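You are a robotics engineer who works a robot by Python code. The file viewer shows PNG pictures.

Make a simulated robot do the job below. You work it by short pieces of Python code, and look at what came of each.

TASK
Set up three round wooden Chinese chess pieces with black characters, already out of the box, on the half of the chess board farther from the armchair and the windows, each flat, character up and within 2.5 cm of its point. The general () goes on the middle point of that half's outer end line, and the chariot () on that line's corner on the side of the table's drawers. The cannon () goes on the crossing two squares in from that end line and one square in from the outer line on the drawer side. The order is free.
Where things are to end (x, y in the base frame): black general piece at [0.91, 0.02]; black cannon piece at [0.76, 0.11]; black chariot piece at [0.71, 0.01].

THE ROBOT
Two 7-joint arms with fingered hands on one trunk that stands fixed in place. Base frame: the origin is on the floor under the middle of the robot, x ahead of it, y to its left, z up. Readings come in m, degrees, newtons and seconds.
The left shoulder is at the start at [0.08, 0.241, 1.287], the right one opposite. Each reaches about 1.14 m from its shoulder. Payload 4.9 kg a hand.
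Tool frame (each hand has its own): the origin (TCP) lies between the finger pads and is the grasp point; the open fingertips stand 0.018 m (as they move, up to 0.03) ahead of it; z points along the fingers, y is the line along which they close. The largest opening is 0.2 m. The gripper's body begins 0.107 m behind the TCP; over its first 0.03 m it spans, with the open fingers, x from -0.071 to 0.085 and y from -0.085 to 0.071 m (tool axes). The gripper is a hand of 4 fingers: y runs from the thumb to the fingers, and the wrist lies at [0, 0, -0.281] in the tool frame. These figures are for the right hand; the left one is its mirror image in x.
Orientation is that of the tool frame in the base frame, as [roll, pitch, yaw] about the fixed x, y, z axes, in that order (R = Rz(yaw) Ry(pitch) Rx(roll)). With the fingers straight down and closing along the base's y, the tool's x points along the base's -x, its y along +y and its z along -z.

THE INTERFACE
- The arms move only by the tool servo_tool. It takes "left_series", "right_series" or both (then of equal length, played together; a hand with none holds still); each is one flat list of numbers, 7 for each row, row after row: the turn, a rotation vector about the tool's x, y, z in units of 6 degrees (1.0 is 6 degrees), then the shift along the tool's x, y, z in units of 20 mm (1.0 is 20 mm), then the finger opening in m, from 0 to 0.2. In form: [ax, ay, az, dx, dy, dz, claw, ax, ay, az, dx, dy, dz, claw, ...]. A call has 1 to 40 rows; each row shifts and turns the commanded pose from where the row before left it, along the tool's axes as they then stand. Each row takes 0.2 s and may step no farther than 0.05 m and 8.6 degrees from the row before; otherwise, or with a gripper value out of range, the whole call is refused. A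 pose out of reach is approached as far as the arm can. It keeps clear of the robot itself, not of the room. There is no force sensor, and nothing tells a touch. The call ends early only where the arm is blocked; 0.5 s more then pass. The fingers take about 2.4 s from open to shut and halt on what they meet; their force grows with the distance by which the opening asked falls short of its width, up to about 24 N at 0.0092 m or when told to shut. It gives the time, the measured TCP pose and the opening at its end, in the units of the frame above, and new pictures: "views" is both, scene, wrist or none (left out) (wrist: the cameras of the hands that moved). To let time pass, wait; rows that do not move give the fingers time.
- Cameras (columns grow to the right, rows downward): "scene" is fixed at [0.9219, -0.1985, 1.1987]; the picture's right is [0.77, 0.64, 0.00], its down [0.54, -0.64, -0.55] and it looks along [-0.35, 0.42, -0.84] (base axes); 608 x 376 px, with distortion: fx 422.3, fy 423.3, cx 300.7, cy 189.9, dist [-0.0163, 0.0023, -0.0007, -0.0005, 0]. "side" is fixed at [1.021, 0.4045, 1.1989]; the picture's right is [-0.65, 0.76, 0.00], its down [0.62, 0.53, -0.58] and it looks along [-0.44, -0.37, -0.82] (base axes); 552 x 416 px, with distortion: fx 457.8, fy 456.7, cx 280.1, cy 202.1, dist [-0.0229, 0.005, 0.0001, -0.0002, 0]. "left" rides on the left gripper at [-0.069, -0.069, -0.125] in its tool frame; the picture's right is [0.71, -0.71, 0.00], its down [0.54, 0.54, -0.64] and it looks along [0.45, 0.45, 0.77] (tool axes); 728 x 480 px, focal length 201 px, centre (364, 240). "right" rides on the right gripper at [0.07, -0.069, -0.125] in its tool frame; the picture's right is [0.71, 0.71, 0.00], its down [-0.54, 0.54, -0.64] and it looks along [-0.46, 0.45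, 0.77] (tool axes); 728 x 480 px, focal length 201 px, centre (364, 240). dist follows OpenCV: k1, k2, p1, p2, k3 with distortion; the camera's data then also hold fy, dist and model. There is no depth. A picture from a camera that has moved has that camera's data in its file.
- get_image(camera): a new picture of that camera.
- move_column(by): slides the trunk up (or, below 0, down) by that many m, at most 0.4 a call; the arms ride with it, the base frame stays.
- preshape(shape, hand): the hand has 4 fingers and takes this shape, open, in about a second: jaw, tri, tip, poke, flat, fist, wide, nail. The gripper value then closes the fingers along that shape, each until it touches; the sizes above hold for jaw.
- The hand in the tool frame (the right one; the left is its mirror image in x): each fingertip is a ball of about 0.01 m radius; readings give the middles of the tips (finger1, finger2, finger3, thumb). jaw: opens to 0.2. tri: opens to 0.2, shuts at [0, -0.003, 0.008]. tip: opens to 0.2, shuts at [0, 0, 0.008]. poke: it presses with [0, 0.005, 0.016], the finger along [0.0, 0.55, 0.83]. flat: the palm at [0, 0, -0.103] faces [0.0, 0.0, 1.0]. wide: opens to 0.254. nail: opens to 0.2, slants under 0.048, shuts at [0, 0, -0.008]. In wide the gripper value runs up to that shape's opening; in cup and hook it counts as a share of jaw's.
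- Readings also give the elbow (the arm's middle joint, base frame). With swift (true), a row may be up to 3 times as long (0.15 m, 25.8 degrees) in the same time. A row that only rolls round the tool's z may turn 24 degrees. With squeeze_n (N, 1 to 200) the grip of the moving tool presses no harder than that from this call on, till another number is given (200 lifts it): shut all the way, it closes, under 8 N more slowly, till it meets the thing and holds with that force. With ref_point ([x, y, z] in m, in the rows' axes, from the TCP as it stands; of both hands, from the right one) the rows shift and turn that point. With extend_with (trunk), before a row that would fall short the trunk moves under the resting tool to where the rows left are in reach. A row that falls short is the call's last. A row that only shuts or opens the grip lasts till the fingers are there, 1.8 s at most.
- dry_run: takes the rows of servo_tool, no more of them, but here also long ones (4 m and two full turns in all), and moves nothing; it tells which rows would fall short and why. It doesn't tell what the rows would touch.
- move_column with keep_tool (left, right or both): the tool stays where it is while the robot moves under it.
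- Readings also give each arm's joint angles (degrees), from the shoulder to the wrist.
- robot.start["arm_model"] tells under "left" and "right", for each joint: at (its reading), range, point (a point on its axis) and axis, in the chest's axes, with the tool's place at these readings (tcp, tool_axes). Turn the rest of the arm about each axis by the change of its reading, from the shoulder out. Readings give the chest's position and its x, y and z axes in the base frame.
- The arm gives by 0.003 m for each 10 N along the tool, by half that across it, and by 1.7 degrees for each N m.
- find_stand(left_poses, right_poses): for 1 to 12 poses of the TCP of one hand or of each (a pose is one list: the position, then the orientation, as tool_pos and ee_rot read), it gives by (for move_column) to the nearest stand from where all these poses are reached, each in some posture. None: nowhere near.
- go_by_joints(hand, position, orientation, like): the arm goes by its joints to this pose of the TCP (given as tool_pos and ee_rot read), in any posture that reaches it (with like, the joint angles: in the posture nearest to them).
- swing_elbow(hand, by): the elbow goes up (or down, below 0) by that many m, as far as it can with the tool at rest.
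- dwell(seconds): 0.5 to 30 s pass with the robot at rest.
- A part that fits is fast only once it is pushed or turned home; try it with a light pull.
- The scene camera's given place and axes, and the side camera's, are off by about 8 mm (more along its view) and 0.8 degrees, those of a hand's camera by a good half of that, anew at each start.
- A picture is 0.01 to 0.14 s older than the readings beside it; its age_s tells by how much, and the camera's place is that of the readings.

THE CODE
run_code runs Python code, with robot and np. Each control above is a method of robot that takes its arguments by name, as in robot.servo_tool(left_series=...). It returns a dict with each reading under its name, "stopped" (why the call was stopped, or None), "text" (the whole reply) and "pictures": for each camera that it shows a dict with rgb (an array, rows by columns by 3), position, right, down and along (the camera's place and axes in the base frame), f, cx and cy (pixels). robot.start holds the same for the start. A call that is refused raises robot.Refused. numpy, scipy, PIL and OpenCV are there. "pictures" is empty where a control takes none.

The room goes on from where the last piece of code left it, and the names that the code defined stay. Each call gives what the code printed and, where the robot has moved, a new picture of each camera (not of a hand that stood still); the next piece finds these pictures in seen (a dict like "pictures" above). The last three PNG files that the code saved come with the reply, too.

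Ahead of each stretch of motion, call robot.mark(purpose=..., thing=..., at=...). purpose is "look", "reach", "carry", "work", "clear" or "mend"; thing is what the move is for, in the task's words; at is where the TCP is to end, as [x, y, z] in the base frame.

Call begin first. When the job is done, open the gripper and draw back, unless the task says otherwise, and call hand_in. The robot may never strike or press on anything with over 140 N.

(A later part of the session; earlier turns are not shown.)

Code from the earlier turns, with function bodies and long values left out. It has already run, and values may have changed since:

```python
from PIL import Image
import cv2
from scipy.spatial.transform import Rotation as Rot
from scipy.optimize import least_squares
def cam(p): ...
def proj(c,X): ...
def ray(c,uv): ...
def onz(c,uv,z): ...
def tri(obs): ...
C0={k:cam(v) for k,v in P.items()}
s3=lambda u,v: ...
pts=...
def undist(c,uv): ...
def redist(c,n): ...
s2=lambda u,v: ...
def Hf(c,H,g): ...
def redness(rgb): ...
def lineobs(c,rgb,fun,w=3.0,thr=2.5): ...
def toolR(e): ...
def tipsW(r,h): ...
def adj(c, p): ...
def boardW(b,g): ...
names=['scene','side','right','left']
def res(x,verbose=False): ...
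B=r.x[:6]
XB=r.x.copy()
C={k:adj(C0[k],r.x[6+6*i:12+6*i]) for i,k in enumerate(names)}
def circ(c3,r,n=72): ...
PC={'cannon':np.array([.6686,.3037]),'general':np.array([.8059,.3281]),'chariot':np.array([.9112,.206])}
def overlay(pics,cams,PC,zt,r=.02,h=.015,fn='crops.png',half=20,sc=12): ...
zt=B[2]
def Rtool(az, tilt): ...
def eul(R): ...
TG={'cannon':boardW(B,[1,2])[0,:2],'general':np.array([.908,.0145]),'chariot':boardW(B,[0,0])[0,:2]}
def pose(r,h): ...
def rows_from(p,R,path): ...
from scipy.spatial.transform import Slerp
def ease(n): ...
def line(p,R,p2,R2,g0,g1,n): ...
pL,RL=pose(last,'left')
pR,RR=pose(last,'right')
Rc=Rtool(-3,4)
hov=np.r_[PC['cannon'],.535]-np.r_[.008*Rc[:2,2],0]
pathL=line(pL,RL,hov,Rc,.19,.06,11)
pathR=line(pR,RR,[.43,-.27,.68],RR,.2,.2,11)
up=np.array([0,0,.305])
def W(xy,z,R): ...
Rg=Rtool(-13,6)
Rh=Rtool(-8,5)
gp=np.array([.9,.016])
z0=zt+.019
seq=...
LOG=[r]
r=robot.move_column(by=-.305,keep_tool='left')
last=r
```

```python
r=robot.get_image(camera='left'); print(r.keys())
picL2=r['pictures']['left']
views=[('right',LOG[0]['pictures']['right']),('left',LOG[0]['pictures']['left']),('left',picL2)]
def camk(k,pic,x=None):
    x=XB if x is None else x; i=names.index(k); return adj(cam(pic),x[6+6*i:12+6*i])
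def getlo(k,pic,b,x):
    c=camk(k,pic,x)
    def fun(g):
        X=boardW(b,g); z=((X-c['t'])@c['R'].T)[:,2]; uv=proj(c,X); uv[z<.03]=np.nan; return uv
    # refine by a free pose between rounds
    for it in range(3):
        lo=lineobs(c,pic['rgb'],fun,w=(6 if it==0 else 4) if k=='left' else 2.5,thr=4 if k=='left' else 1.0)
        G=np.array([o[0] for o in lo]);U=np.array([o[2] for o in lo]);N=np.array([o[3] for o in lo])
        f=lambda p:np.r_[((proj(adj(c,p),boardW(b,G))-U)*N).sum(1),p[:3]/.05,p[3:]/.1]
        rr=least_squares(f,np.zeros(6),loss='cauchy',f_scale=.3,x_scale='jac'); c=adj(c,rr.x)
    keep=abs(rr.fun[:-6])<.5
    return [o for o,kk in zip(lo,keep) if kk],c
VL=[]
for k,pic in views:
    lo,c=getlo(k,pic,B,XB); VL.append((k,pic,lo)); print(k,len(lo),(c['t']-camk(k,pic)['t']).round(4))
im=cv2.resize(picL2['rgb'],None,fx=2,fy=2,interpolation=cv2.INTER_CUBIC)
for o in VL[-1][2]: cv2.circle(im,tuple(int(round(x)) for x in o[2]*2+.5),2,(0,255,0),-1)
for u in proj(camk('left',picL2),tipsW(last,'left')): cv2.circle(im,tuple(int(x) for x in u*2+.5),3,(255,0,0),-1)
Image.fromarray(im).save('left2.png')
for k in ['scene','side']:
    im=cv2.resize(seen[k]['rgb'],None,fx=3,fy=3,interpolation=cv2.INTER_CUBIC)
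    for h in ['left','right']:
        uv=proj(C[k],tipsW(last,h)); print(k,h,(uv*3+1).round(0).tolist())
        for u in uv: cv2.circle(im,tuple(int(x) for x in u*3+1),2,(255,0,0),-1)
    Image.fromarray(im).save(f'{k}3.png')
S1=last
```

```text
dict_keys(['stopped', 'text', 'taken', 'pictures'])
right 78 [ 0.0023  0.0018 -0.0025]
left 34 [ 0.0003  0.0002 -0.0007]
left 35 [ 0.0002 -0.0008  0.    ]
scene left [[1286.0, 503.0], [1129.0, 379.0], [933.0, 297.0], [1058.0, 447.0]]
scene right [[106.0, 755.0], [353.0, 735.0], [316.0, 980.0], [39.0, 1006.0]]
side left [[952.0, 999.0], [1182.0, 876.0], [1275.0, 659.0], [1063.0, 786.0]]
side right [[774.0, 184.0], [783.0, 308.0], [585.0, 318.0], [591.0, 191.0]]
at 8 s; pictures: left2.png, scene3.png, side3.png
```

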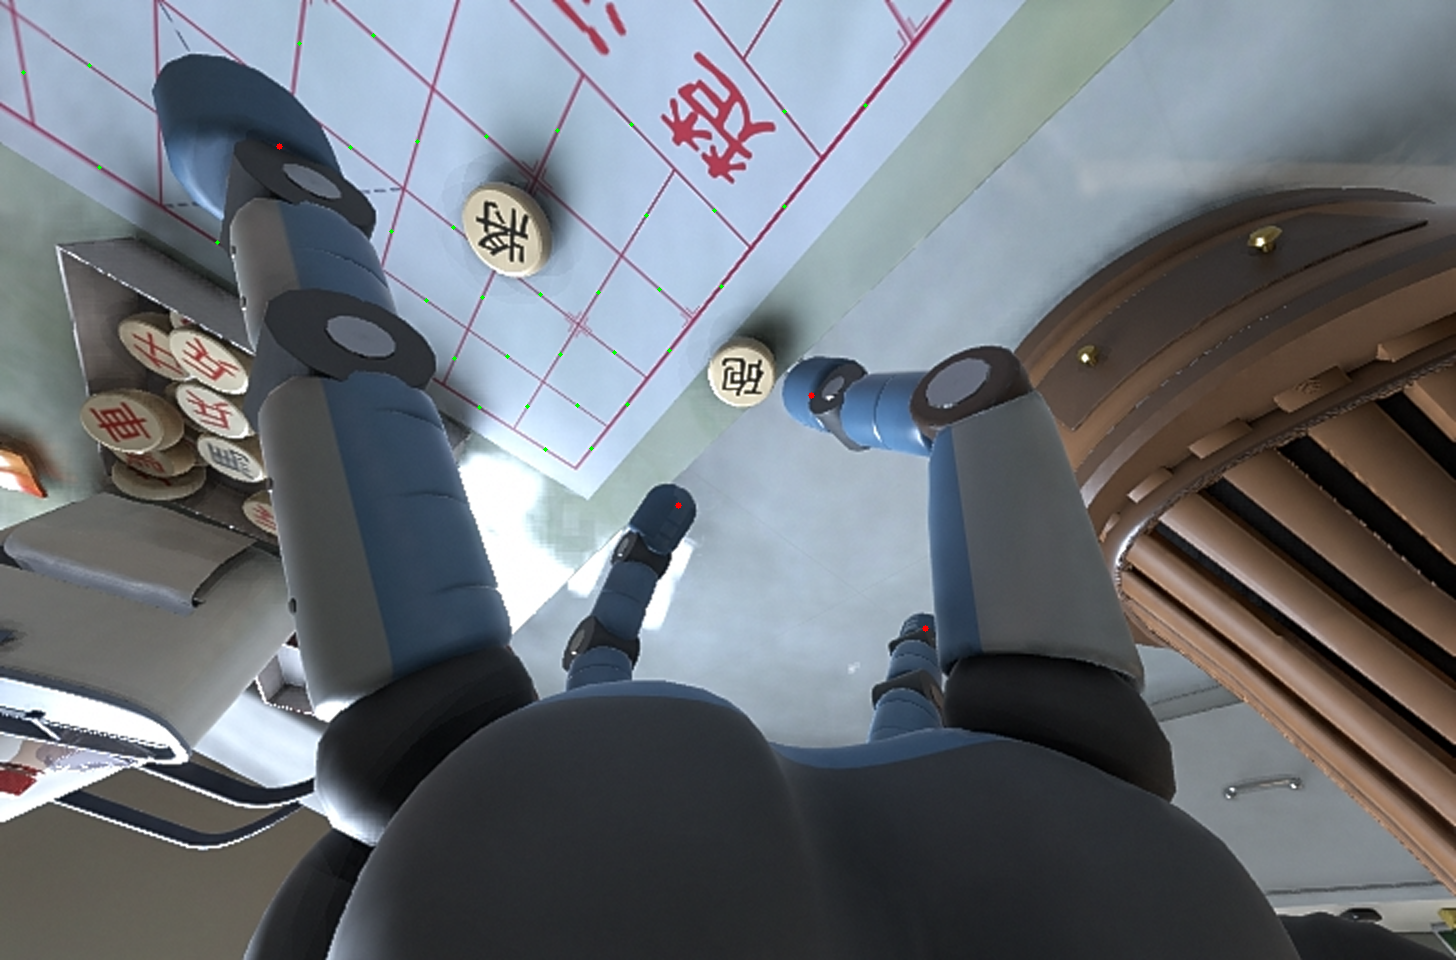

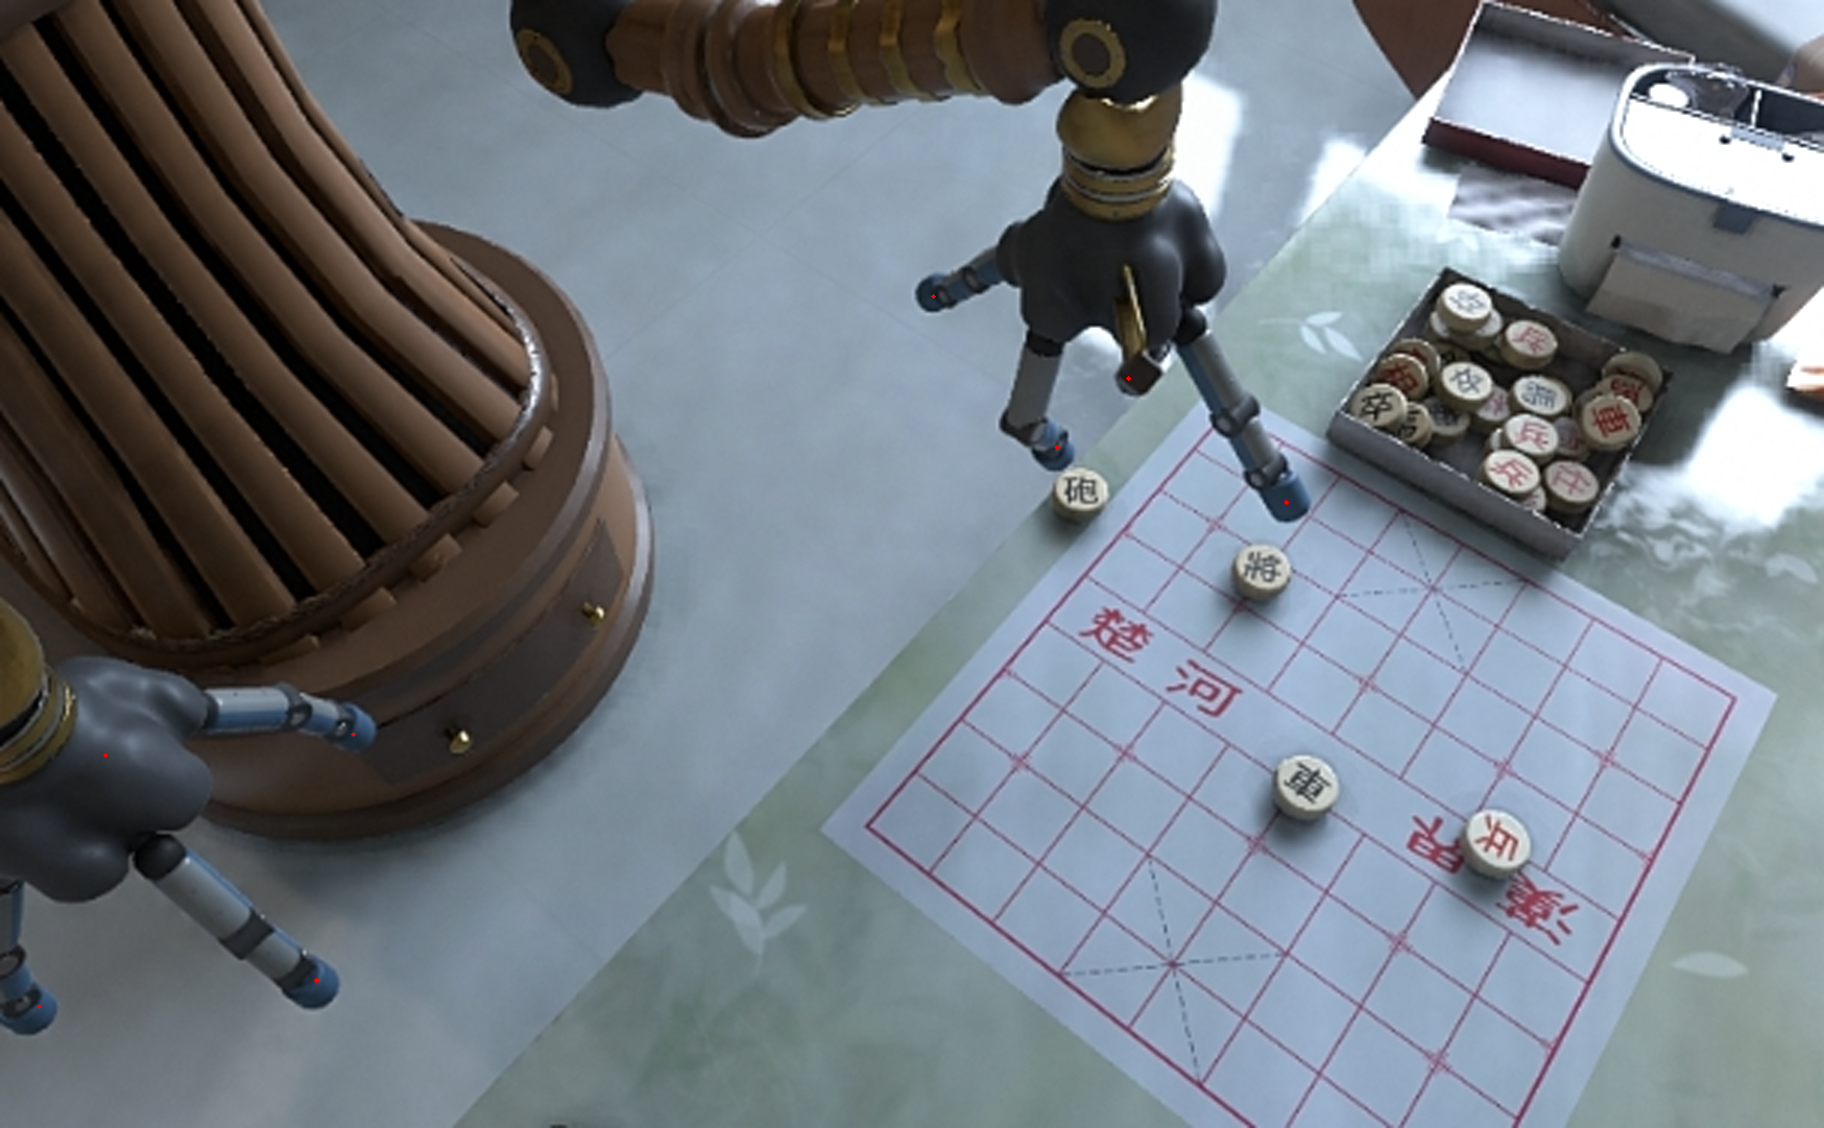

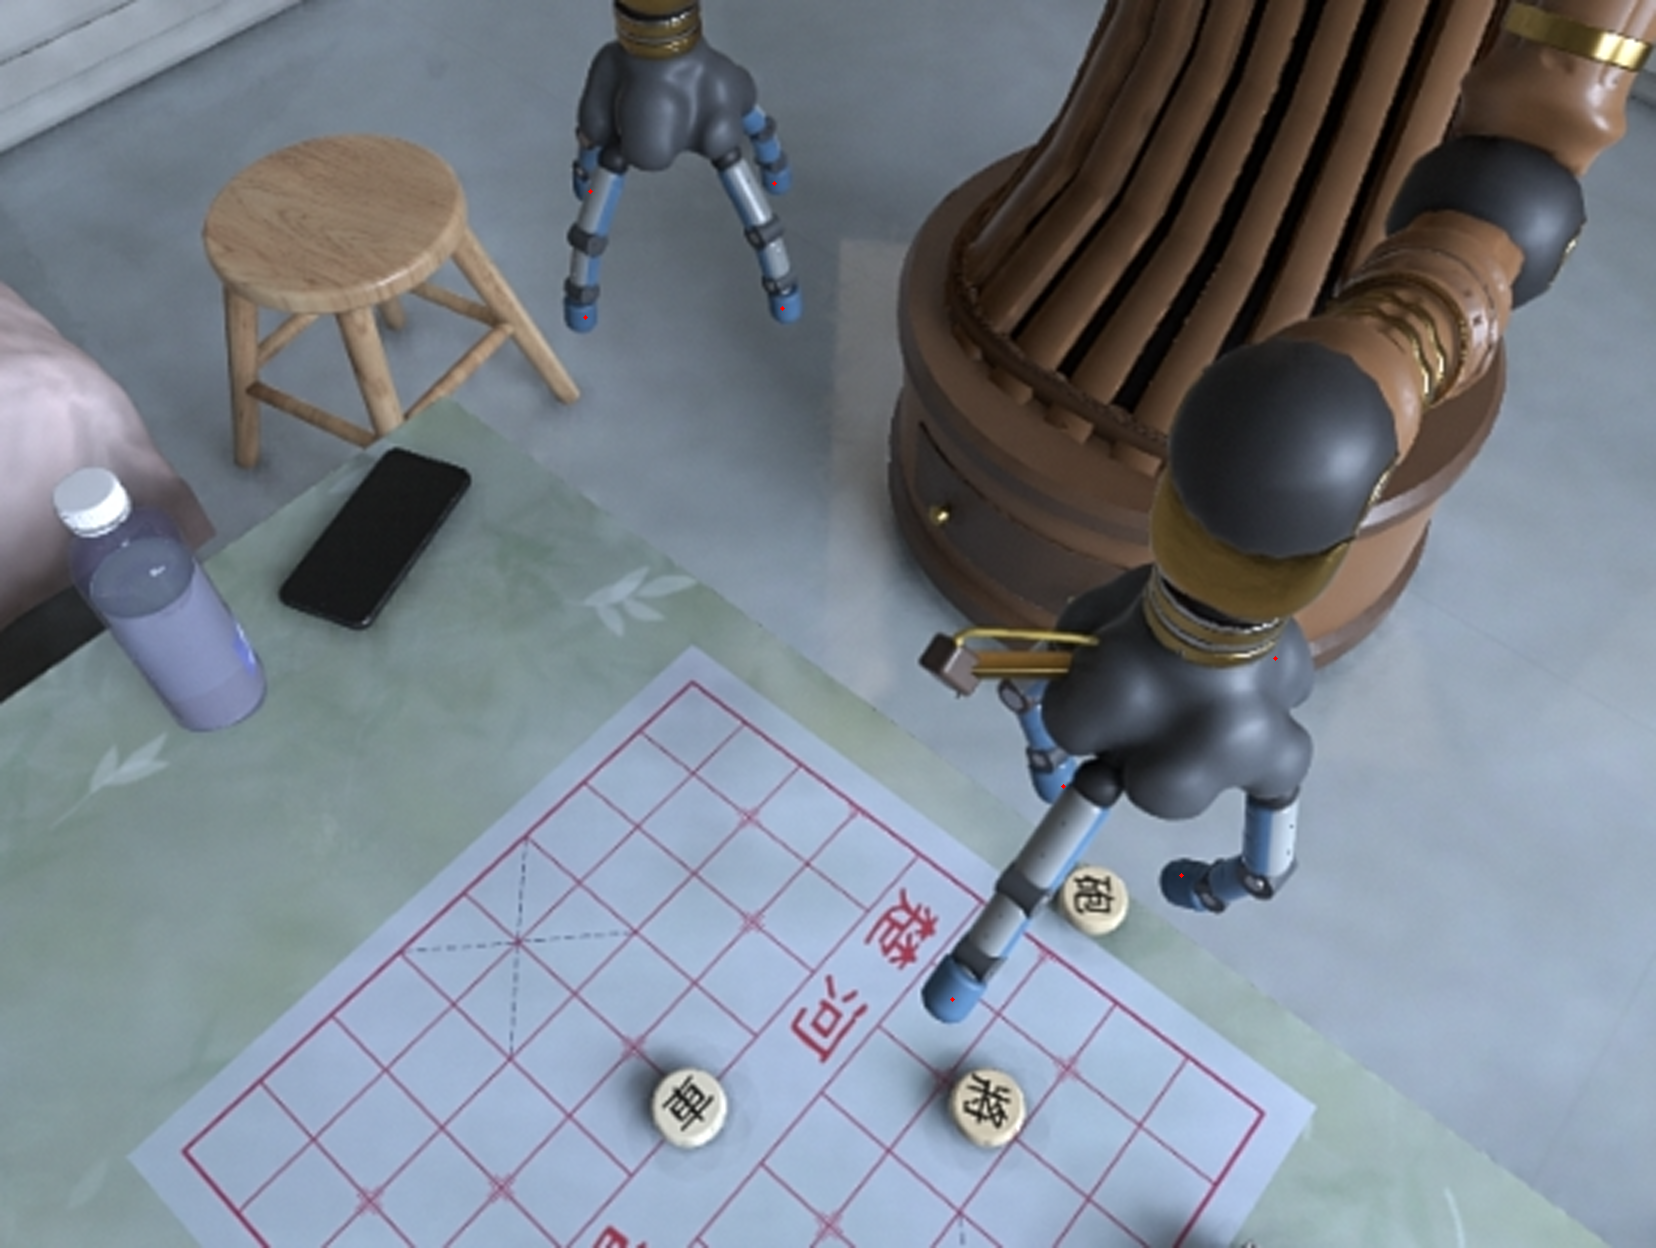

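```python
def res2(x):
    out=[res(x[:32])]
    for n,(k,pic,lo) in enumerate(VL):
        e6=x[32+6*n:38+6*n]; c=adj(camk(k,pic,x),e6)
        G=np.array([o[0] for o in lo]);U=np.array([o[2] for o in lo]);N=np.array([o[3] for o in lo])
        out.append(((proj(c,boardW(x[:6],G))-U)*N).sum(1)/.2); out.append(e6[:3]/.0006); out.append(e6[3:]/np.radians(.12))
    cs={k:adj(C0[k],x[6+6*i:12+6*i]) for i,k in enumerate(names)}
    for k,h,i,uv in [('scene','right',1,(357,728)),('scene','right',2,(316,983)),('scene','right',3,(30,1010)),('side','right',1,(785,305)),('side','right',2,(581,316)),('side','right',0,(776,180))]:
        t=np.array(S1[h+'_fingertips'][i]); rad=np.r_[t[:2]/np.linalg.norm(t[:2]),0]
        X=np.array(S1[h+'_tool_pos'])+toolR(S1[h+'_ee_rot'])@(t+rad*x[30]+np.array([0,0,x[31]]))
        out.append((proj(cs[k],X)[0]-s3(*uv))/.8)
    return np.concatenate(out)
rr=least_squares(res2,np.r_[XB,np.zeros(6*len(VL))],loss='soft_l1',x_scale='jac')
cov=np.linalg.inv(rr.jac.T@rr.jac); print(rr.x[:6].round(4),np.sqrt(np.diag(cov))[:6].round(4)); print(rr.x[6:30].reshape(4,6).round(4),rr.x[30:32])
XB=rr.x[:32].copy(); B=XB[:6]; zt=B[2]; C={k:adj(C0[k],XB[6+6*i:12+6*i]) for i,k in enumerate(names)}
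cl=adj(camk('left',picL2),rr.x[-6:])
for n in PC:
    X,e=tri([(C['scene'],s3(*pts[n][0])),(C['side'],s3(*pts[n][1]))]); PC[n]=X[:2]; print(n,X.round(4))
print(boardW(B,[[0,0],[4,0],[1,2]]))
overlay({'left':picL2},{'left':cl},{n:PC[n] for n in ['cannon','general']},zt,r=.02,h=.015,half=35,sc=10)
```

```text
[0.7103 0.012  0.4304 0.0066 0.0494 0.0481] [0.0007 0.0006 0.0025 0.0016 0.0001 0.0001]
[[ 0.0022  0.0019  0.0073  0.0104  0.0041 -0.0131]
 [-0.0006 -0.0007 -0.0009 -0.0077 -0.0003  0.0094]
 [-0.0017 -0.0027 -0.0023 -0.0008  0.0007 -0.0121]
 [-0.0003 -0.0009 -0.0022 -0.0048  0.0131 -0.0045]] [ 0.00304375 -0.00236277]
cannon [0.6683 0.3041 0.4428]
general [0.8056 0.3286 0.4443]
chariot [0.911  0.2065 0.4433]
[[0.71031293 0.01202563 0.43037021]
 [0.90782786 0.01332648 0.43037021]
 [0.75905806 0.10855428 0.43037021]]
at 8 s; pictures: crops.png
```

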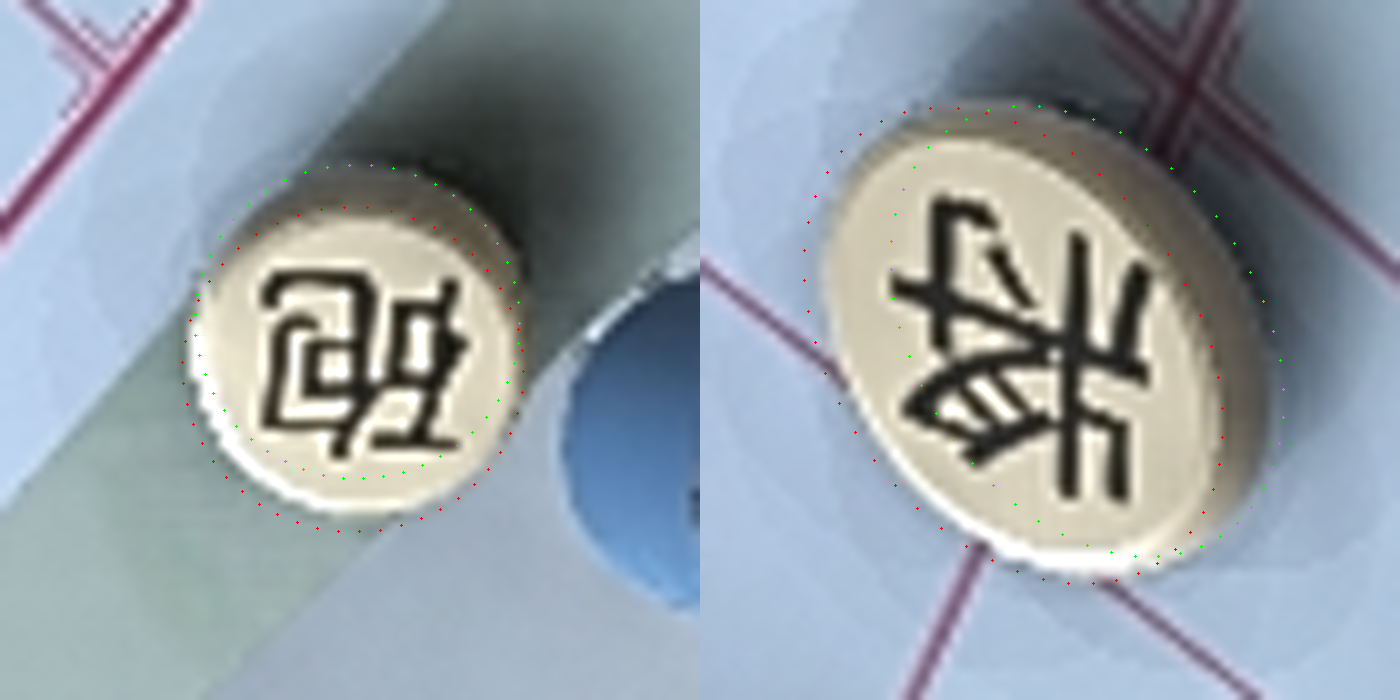

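```python
TG={'cannon':boardW(B,[1,2])[0,:2],'general':boardW(B,[4,0])[0,:2],'chariot':boardW(B,[0,0])[0,:2]}
def show(r):
    for k in ['stopped','clock','left_tool_pos','left_ee_rot','left_grip_width','left_fingertips','left_joint angles','left_elbow','chest position']: print(k,r.get(k))
    print('tips',tipsW(r,'left').round(4).tolist())
    for l in r['text'].split('\n'):
        if 'reach' in l or 'short' in l or 'block' in l: print(l)
def tcp_for(xy,zball,R): return np.r_[xy,zball]-.008*R[:,2]
pL,RL=pose(last,'left')
goal=tcp_for(PC['cannon'],zt+.0105,Rc)
path=line(pL,RL,goal,Rc,.058,.054,7)
r=robot.servo_tool(left_series=rows_from(pL,RL,path),views='both'); last=r; show(r); print(goal)
def zoom(r,fn='z.png'):
    pics=r['pictures'] if 'pictures' in r else r
    ctr=tipsW(last,'left')[[1,3]].mean(0); t=[]
    for k,half in [('left',100),('scene',50),('side',50)]:
        c=camk(k,pics[k]); u,v=np.round(proj(c,ctr)[0]).astype(int)
        pad=np.pad(pics[k]['rgb'],((200,200),(200,200),(0,0)))
        t.append(cv2.resize(pad[v+200-half:v+200+half,u+200-half:u+200+half],(600,600),interpolation=cv2.INTER_CUBIC))
    Image.fromarray(np.hstack(t)).save(fn)
zoom(r)
```

```text
stopped None
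clock 9.6
left_tool_pos [0.6662, 0.3042, 0.4498]
left_ee_rot [180.0, 3.9, 176.9]
left_grip_width 0.0541
left_fingertips [[-0.1384, 0.0004, -0.0066], [-0.0003, 0.0368, 0.0083], [0.1462, -0.0004, -0.0131], [-0.0002, -0.037, 0.0083]]
left_joint angles [7.5, 15.6, -1.4, 89.6, 1.0, -101.2, 81.0]
left_elbow [0.236, 0.2618, 0.6638]
chest position [0.003, -0.0013, 1.0828]
tips [[0.8037, 0.2972, 0.4658], [0.6691, 0.3409, 0.4415], [0.5196, 0.3117, 0.4529], [0.665, 0.2672, 0.4415]]
[0.66776581 0.30409591 0.44885072]
Traceback (most recent call last):
  File "code14", line 21, in <module>
    zoom(r)
    ~~~~^^^
  File "code14", line 17, in zoom
    c=camk(k,pics[k]); u,v=np.round(proj(c,ctr)[0]).astype(int)
             ~~~~^^^
KeyError: 'side'
at 10 s; pictures: scene, left, side
```

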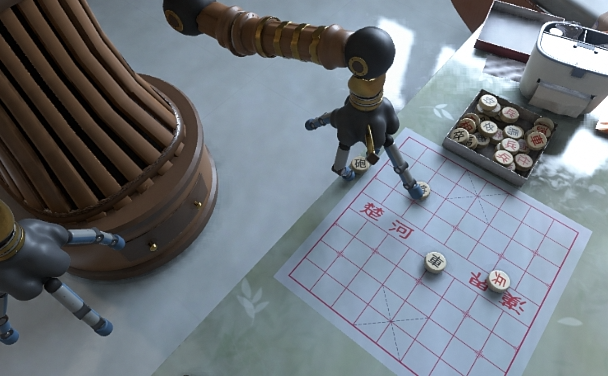

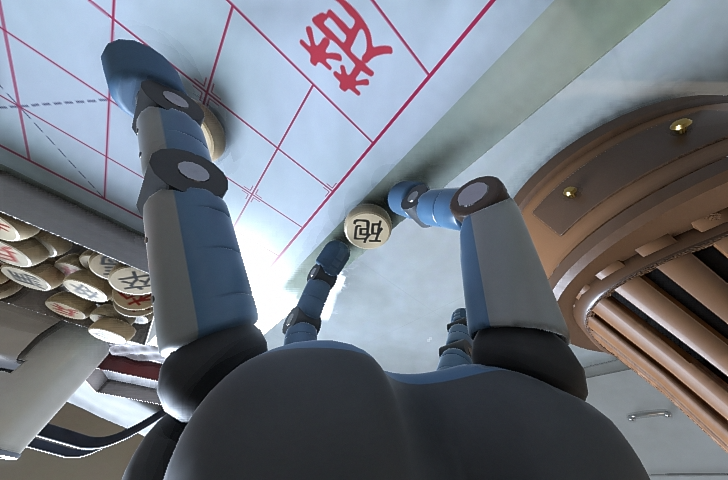

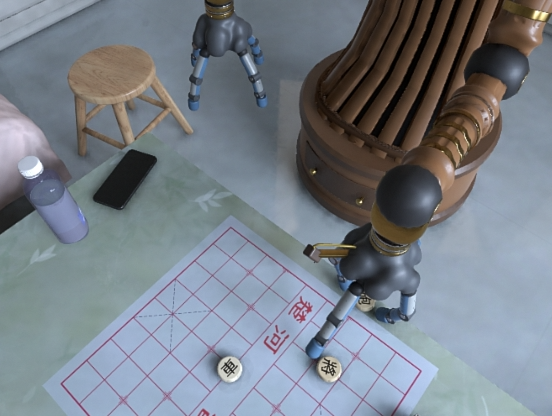

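```python
zoom(seen)
pic=seen['left']; lo,c=getlo('left',pic,B,XB); print(len(lo),(c['t']-camk('left',pic)['t']).round(4))
overlay({'left':pic},{'left':c},{n:PC[n] for n in ['cannon']},zt,r=.0195,h=.0135,half=70,sc=7)
```

```text
23 [-0.0005 -0.0009  0.0013]
at 10 s; pictures: z.png, crops.png
```

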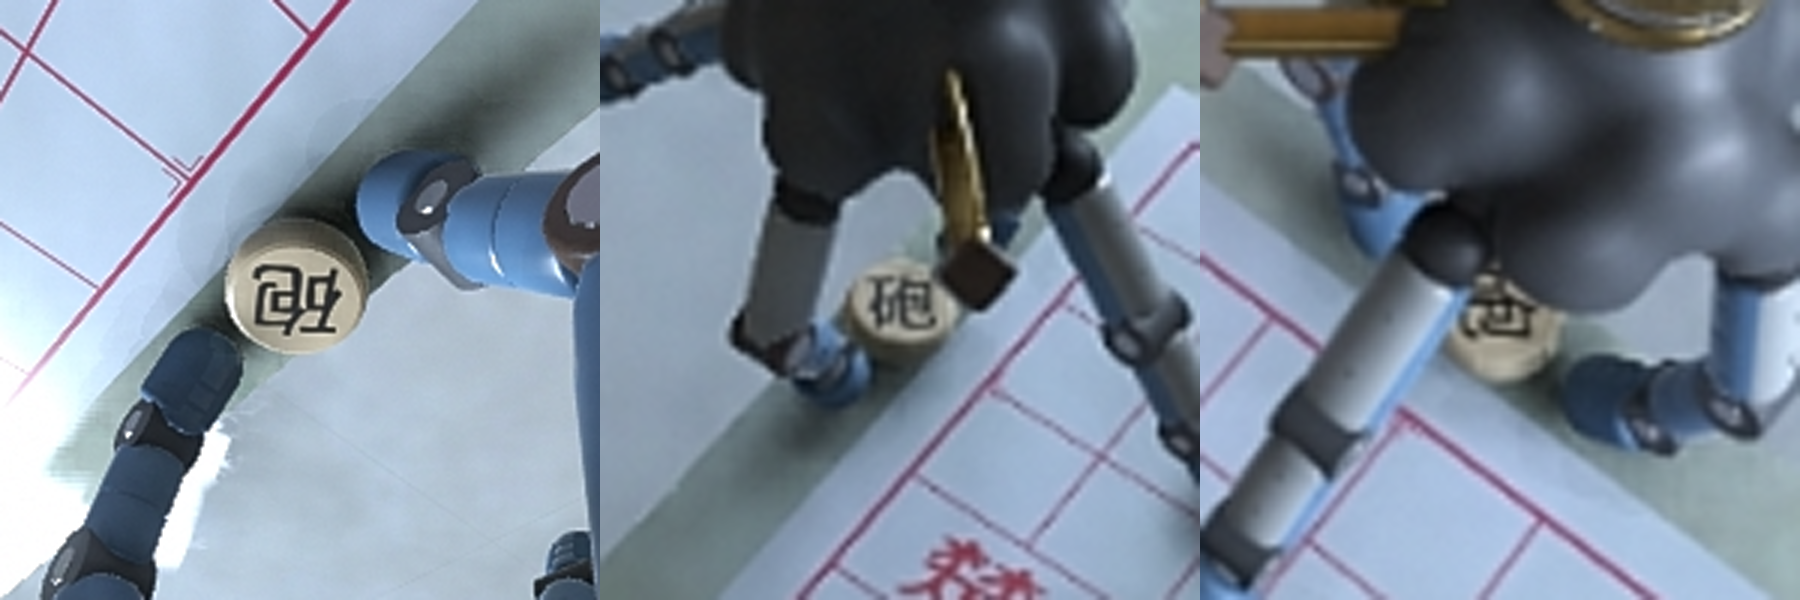

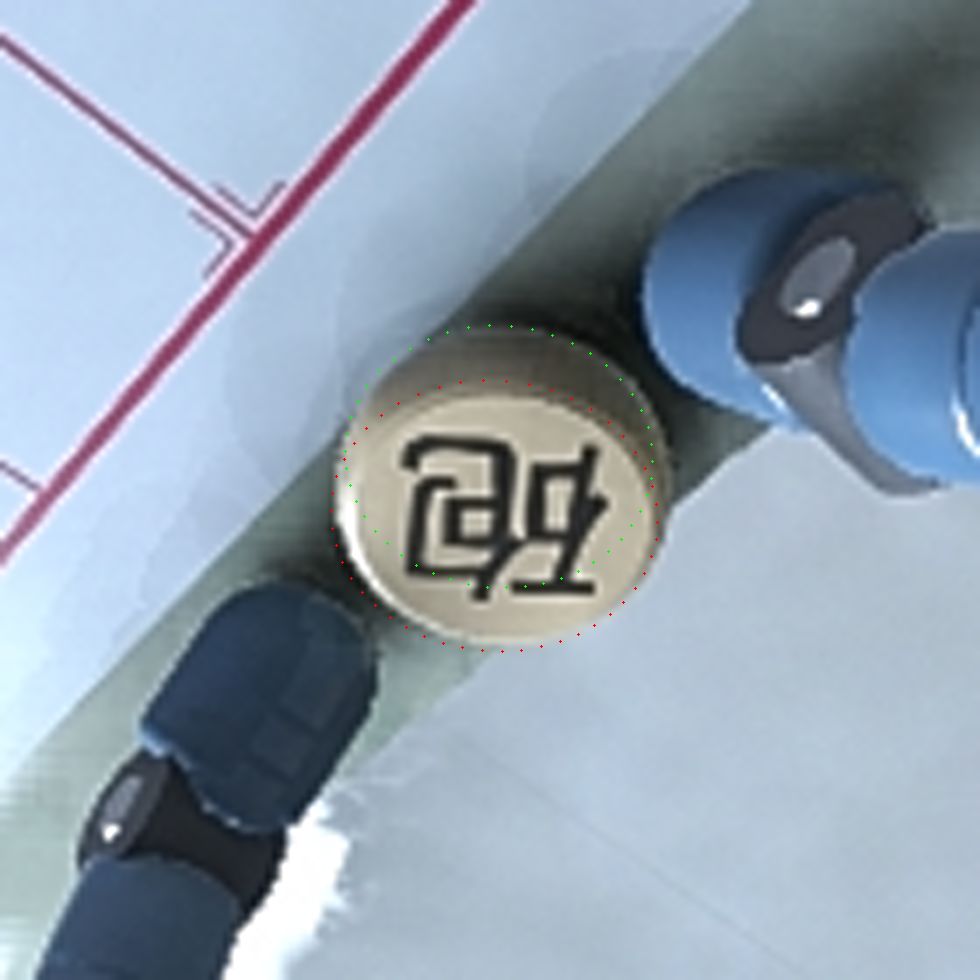

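```python
pL,RL=pose(last,'left')
q=pL+[.0015,0,-.002]
r=robot.servo_tool(left_series=rows_from(pL,RL,[(q,RL,.048),(q,RL,0)]),squeeze_n=8,views='both'); last=r; show(r)
def snap():
    d={}
    for k in ['left','scene','side']: d[k]=robot.get_image(camera=k)['pictures'][k]
    return d
pics=snap(); zoom(pics)
lo,c=getlo('left',pics['left'],B,XB); print(len(lo),(c['t']-camk('left',pics['left'])['t']).round(4))
overlay(pics,{'left':c},{n:PC[n] for n in ['cannon']},zt,r=.0195,h=.0135,half=70,sc=7)
```

```text
stopped None
clock 10.5
left_tool_pos [0.6698, 0.3027, 0.4477]
left_ee_rot [-179.8, 3.8, 176.8]
left_grip_width 0.0481
left_fingertips [[-0.1332, 0.0006, -0.0039], [0.0002, 0.0271, 0.0046], [0.1326, -0.0003, -0.0024], [-0.0003, -0.0291, 0.0055]]
left_joint angles [7.6, 15.9, -1.3, 88.9, 1.3, -100.9, 80.9]
left_elbow [0.2412, 0.2603, 0.6618]
chest position [0.0031, -0.0013, 1.0827]
tips [[0.8023, 0.2959, 0.4604], [0.6714, 0.3297, 0.443], [0.5375, 0.3098, 0.4413], [0.6688, 0.2736, 0.4423]]
23 [ 0.0002 -0.0008  0.0012]
at 10 s; pictures: scene, left, side, z.png, crops.png
```

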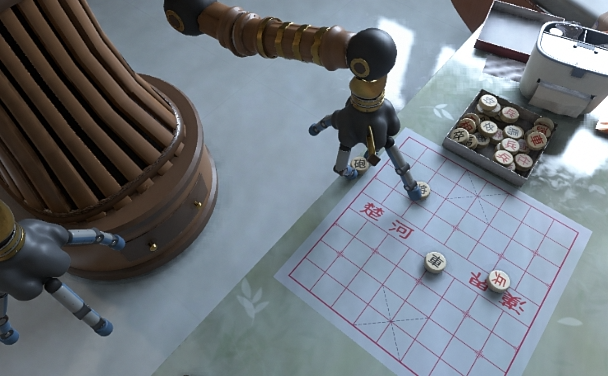

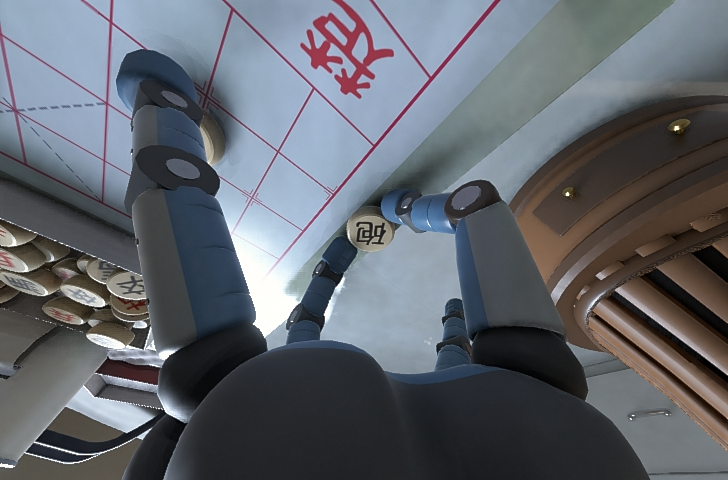

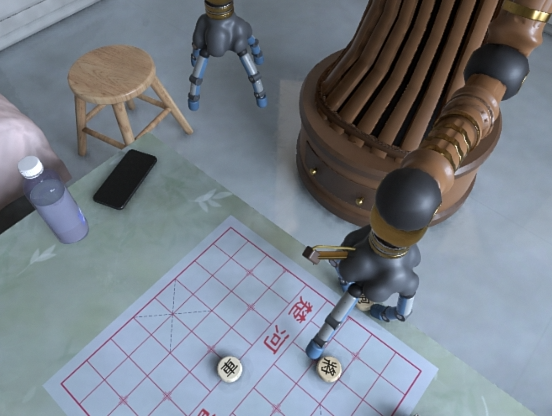

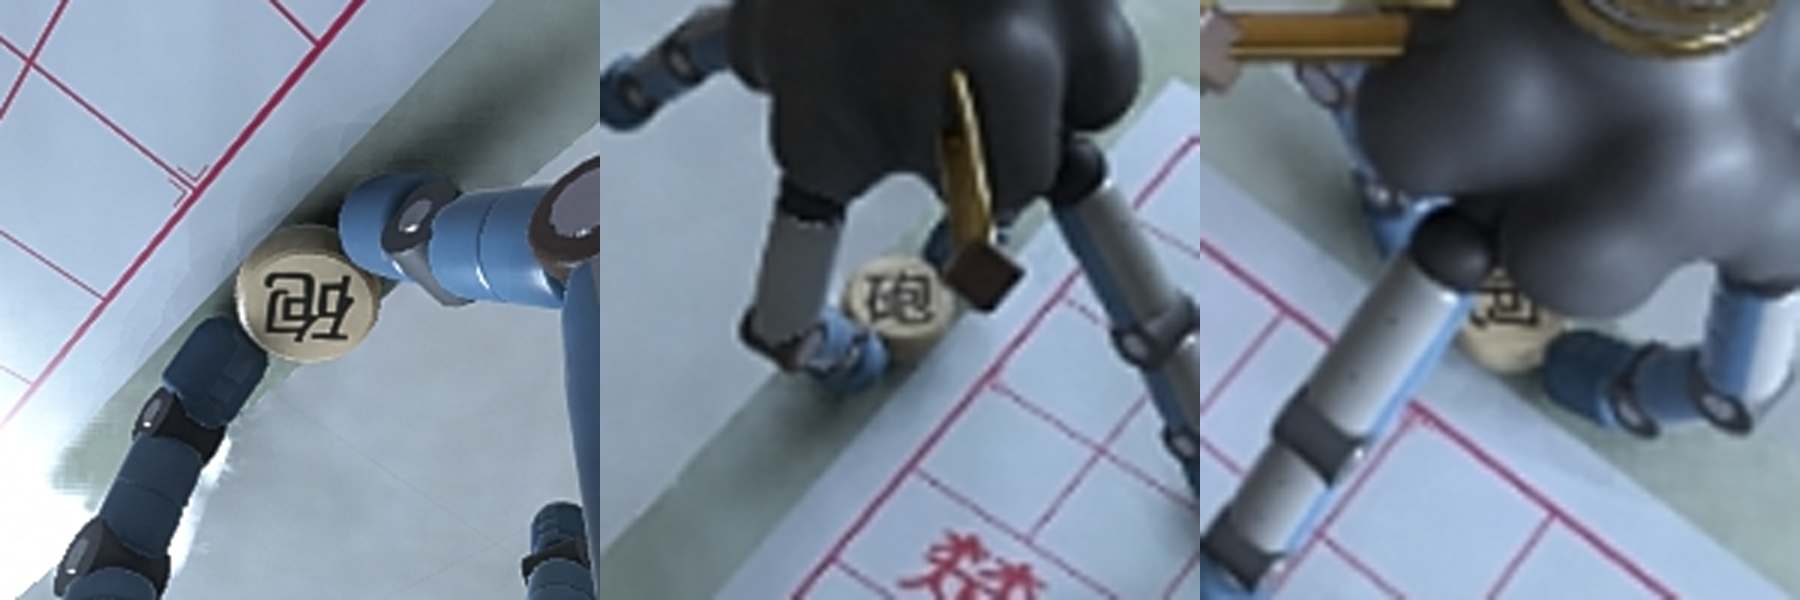

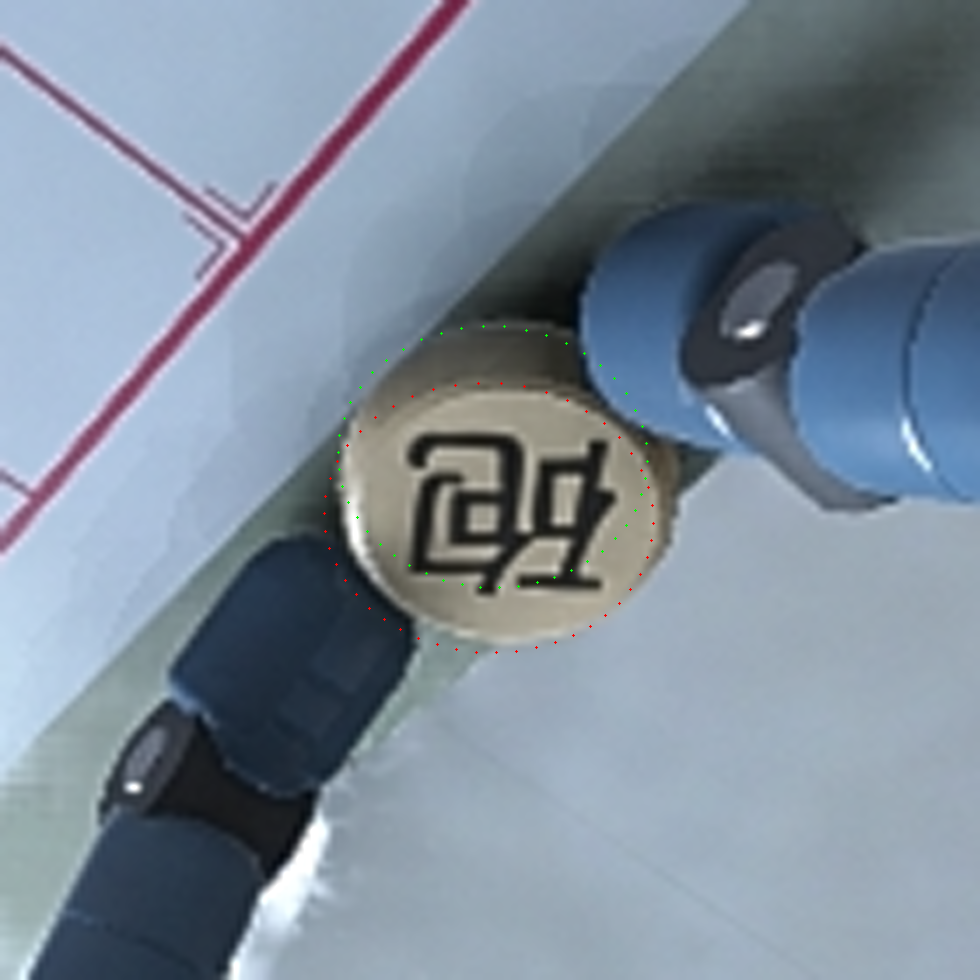

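```python
robot.mark(purpose="carry",thing="black cannon piece",at=[float(TG['cannon'][0]),float(TG['cannon'][1]),float(zt+.018)])
pL,RL=pose(last,'left'); zgrasp=pL[2]
path=[(pL+d,RL,0) for d in np.array([[0,0,.003],[0,0,.009],[.002,-.002,.017],[.006,-.008,.025],[.010,-.016,.030]])]
r=robot.servo_tool(left_series=rows_from(pL,RL,path),views='none'); last=r; show(r)
pics=snap(); zoom(pics)
```

```text
stopped None
clock 12.0
left_tool_pos [0.6788, 0.2877, 0.4753]
left_ee_rot [-180.0, 3.7, 176.9]
left_grip_width 0.0429
left_fingertips [[-0.1153, -0.0008, 0.0054], [0.0001, 0.0271, 0.006], [0.1199, 0.0001, 0.0046], [-0.0001, -0.0283, 0.0051]]
left_joint angles [6.1, 17.6, -1.7, 90.7, 1.0, -104.3, 82.8]
left_elbow [0.2526, 0.2596, 0.6668]
chest position [0.0035, -0.0012, 1.0827]
tips [[0.794, 0.2807, 0.4774], [0.6806, 0.3147, 0.4693], [0.5596, 0.2943, 0.463], [0.6777, 0.2594, 0.4702]]
at 12 s; pictures: scene, left, side, z.png
```

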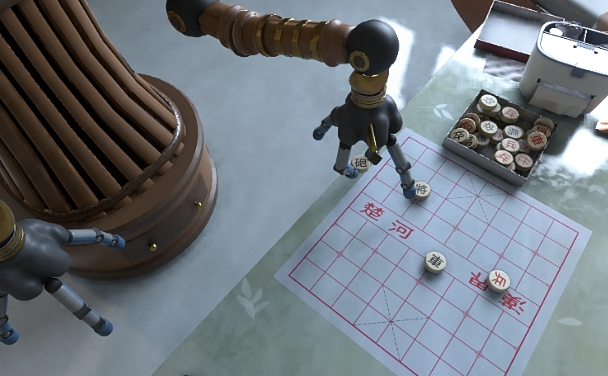

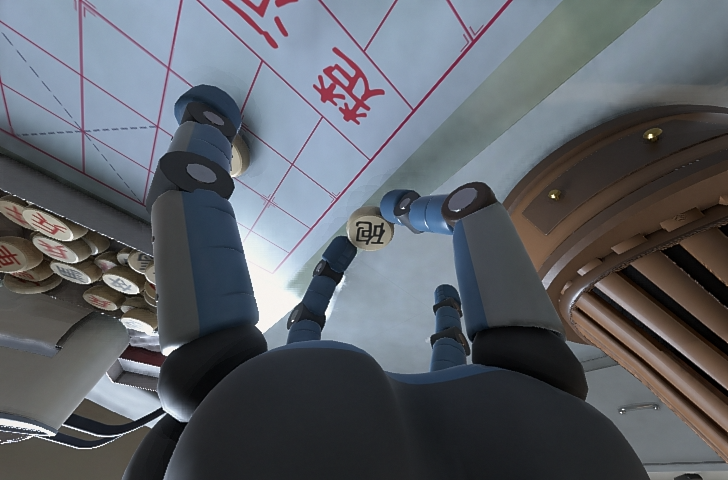

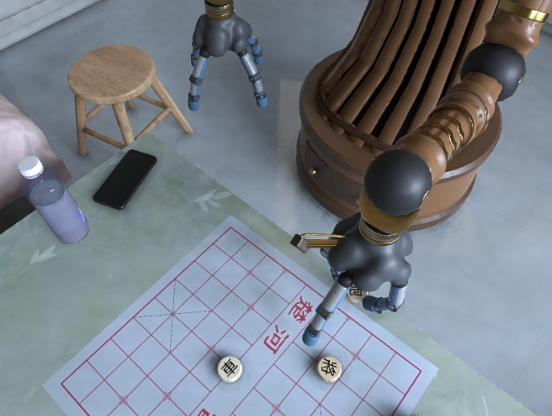

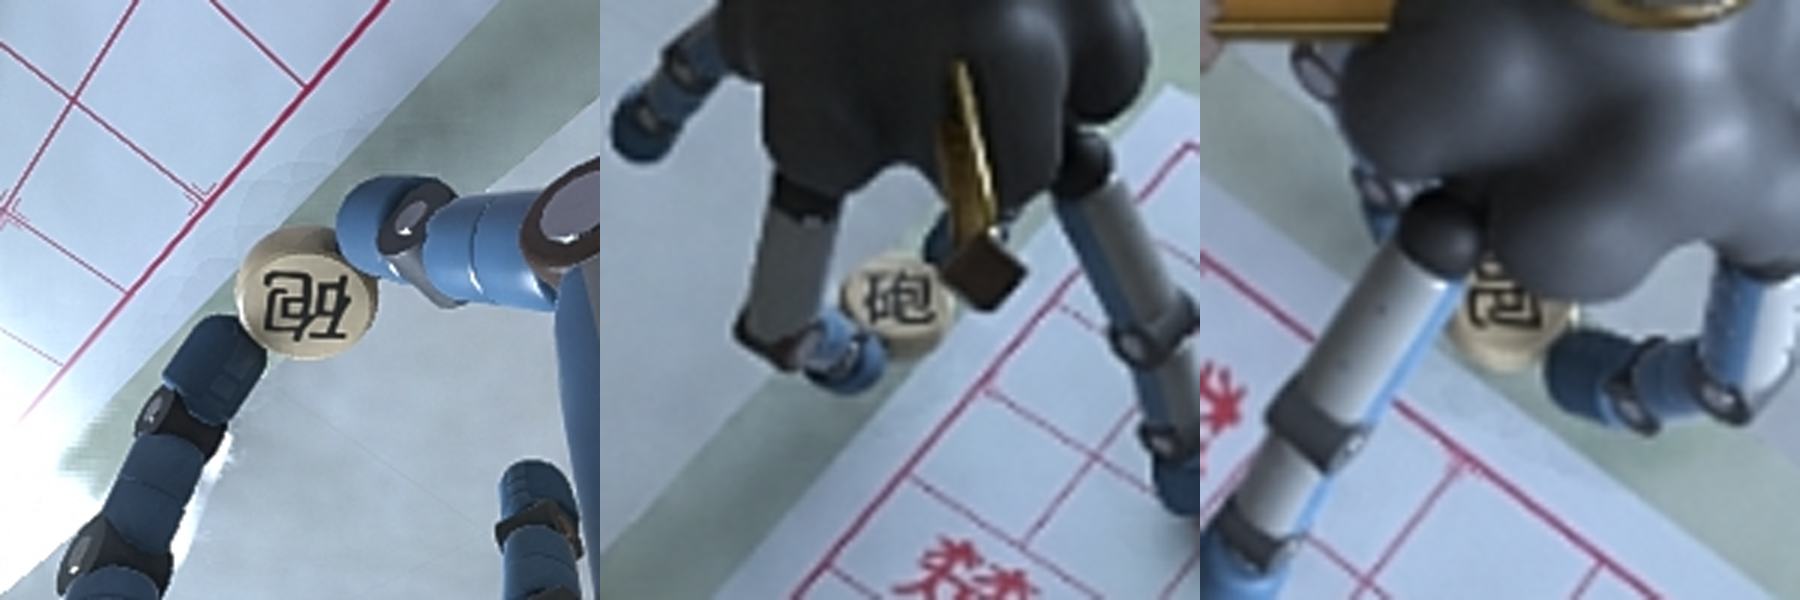

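```python
pL,RL=pose(last,'left')
Rp=Rtool(-5,1.5)
goal=tcp_for(TG['cannon']+[.0015,0],zt+.012+.016,Rp)
path=line(pL,RL,goal,Rp,.031,.031,9)
path=[(p+[0,0,.008*np.sin(np.pi*s)],R_,g) for (p,R_,g),s in zip(path,ease(9))]
r=robot.servo_tool(left_series=rows_from(pL,RL,path),views='none'); last=r; show(r); print(goal)
pics=snap(); zoom(pics)
```

```text
stopped None
clock 14.3
left_tool_pos [0.7602, 0.11, 0.4674]
left_ee_rot [180.0, 1.6, 174.9]
left_grip_width 0.0306
left_fingertips [[-0.1444, -0.0001, -0.011], [-0.0004, 0.023, 0.0074], [0.1448, 0.0004, -0.0124], [-0.0001, -0.0251, 0.0078]]
left_joint angles [-8.1, 31.6, -4.8, 68.0, 2.3, -97.9, 97.5]
left_elbow [0.3478, 0.1996, 0.7225]
chest position [0.0052, 0.0003, 1.0828]
tips [[0.9037, 0.0971, 0.4824], [0.7628, 0.1329, 0.46], [0.6157, 0.1233, 0.4758], [0.7583, 0.085, 0.4596]]
[0.76034944 0.10857253 0.46636747]
at 16 s; pictures: scene, left, side, z.png
```

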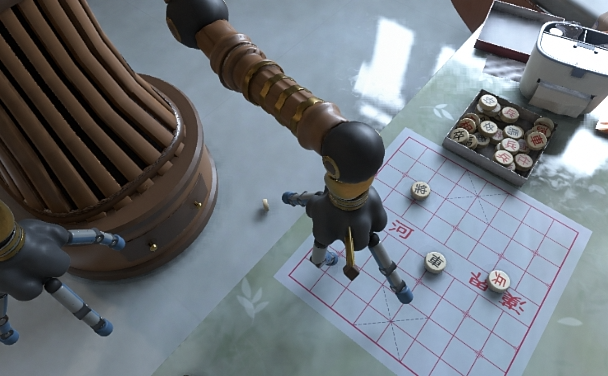

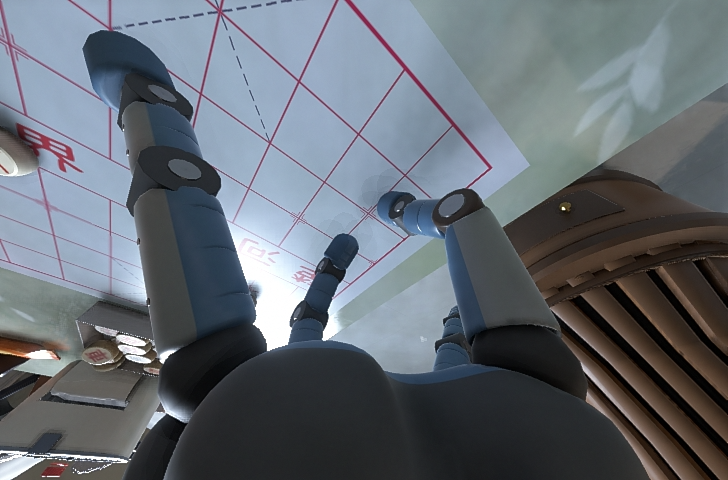

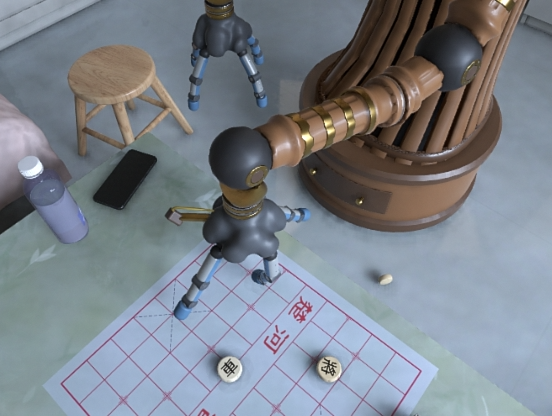

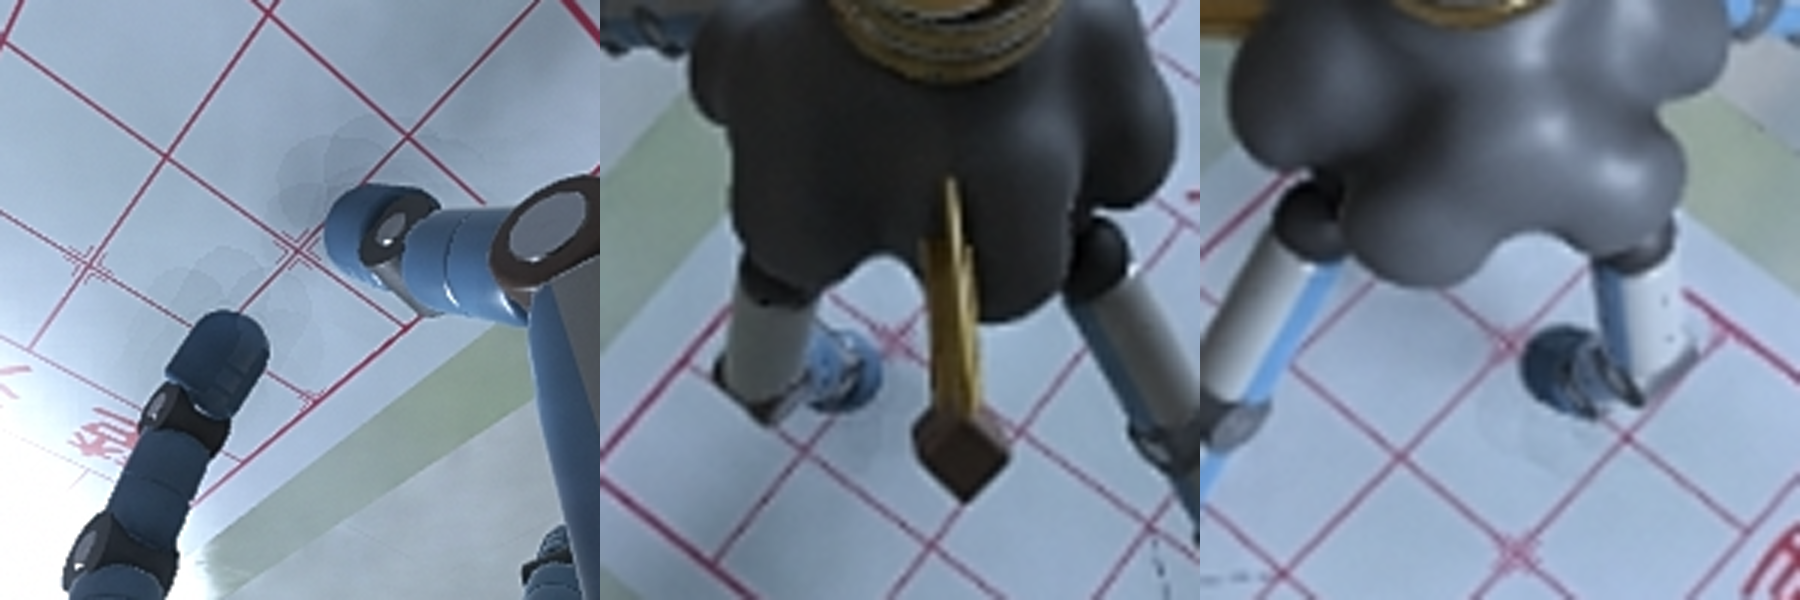

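```python
def floorzoom(pics,X,fn='fl.png',half=25):
    t=[]
    for k in pics:
        c=camk(k,pics[k]); u,v=np.round(proj(c,X)[0]).astype(int)
        u=int(np.clip(u,0,pics[k]['rgb'].shape[1]));v=int(np.clip(v,0,pics[k]['rgb'].shape[0]))
        pad=np.pad(pics[k]['rgb'],((200,200),(200,200),(0,0))); print(k,u-half,v-half)
        t.append(cv2.resize(pad[v+200-half:v+200+half,u+200-half:u+200+half],(600,600),interpolation=cv2.INTER_CUBIC))
    Image.fromarray(np.hstack(t)).save(fn)
X,e=tri([(C['scene'],(265,205)),(C['side'],(385,279))]); print(X,e)
floorzoom({k:pics[k] for k in ['scene','side']},X,'fl0.png',40)
floorzoom({k:seen[k] for k in ['scene','side']},X,'fl1.png',40)
p2={k:robot.get_image(camera=k)['pictures'][k] for k in ['scene','side','right']}
floorzoom(p2,X,'fl2.png',40)
```

```text
[0.38201264 0.25755295 0.01624762] [array([-0.1, -0.1]), array([-0.1,  0.1])]
scene 225 165
side 345 239
scene 225 165
side 345 239
scene 225 165
side 345 239
right 436 188
at 18 s; pictures: fl0.png, fl1.png, fl2.png
```

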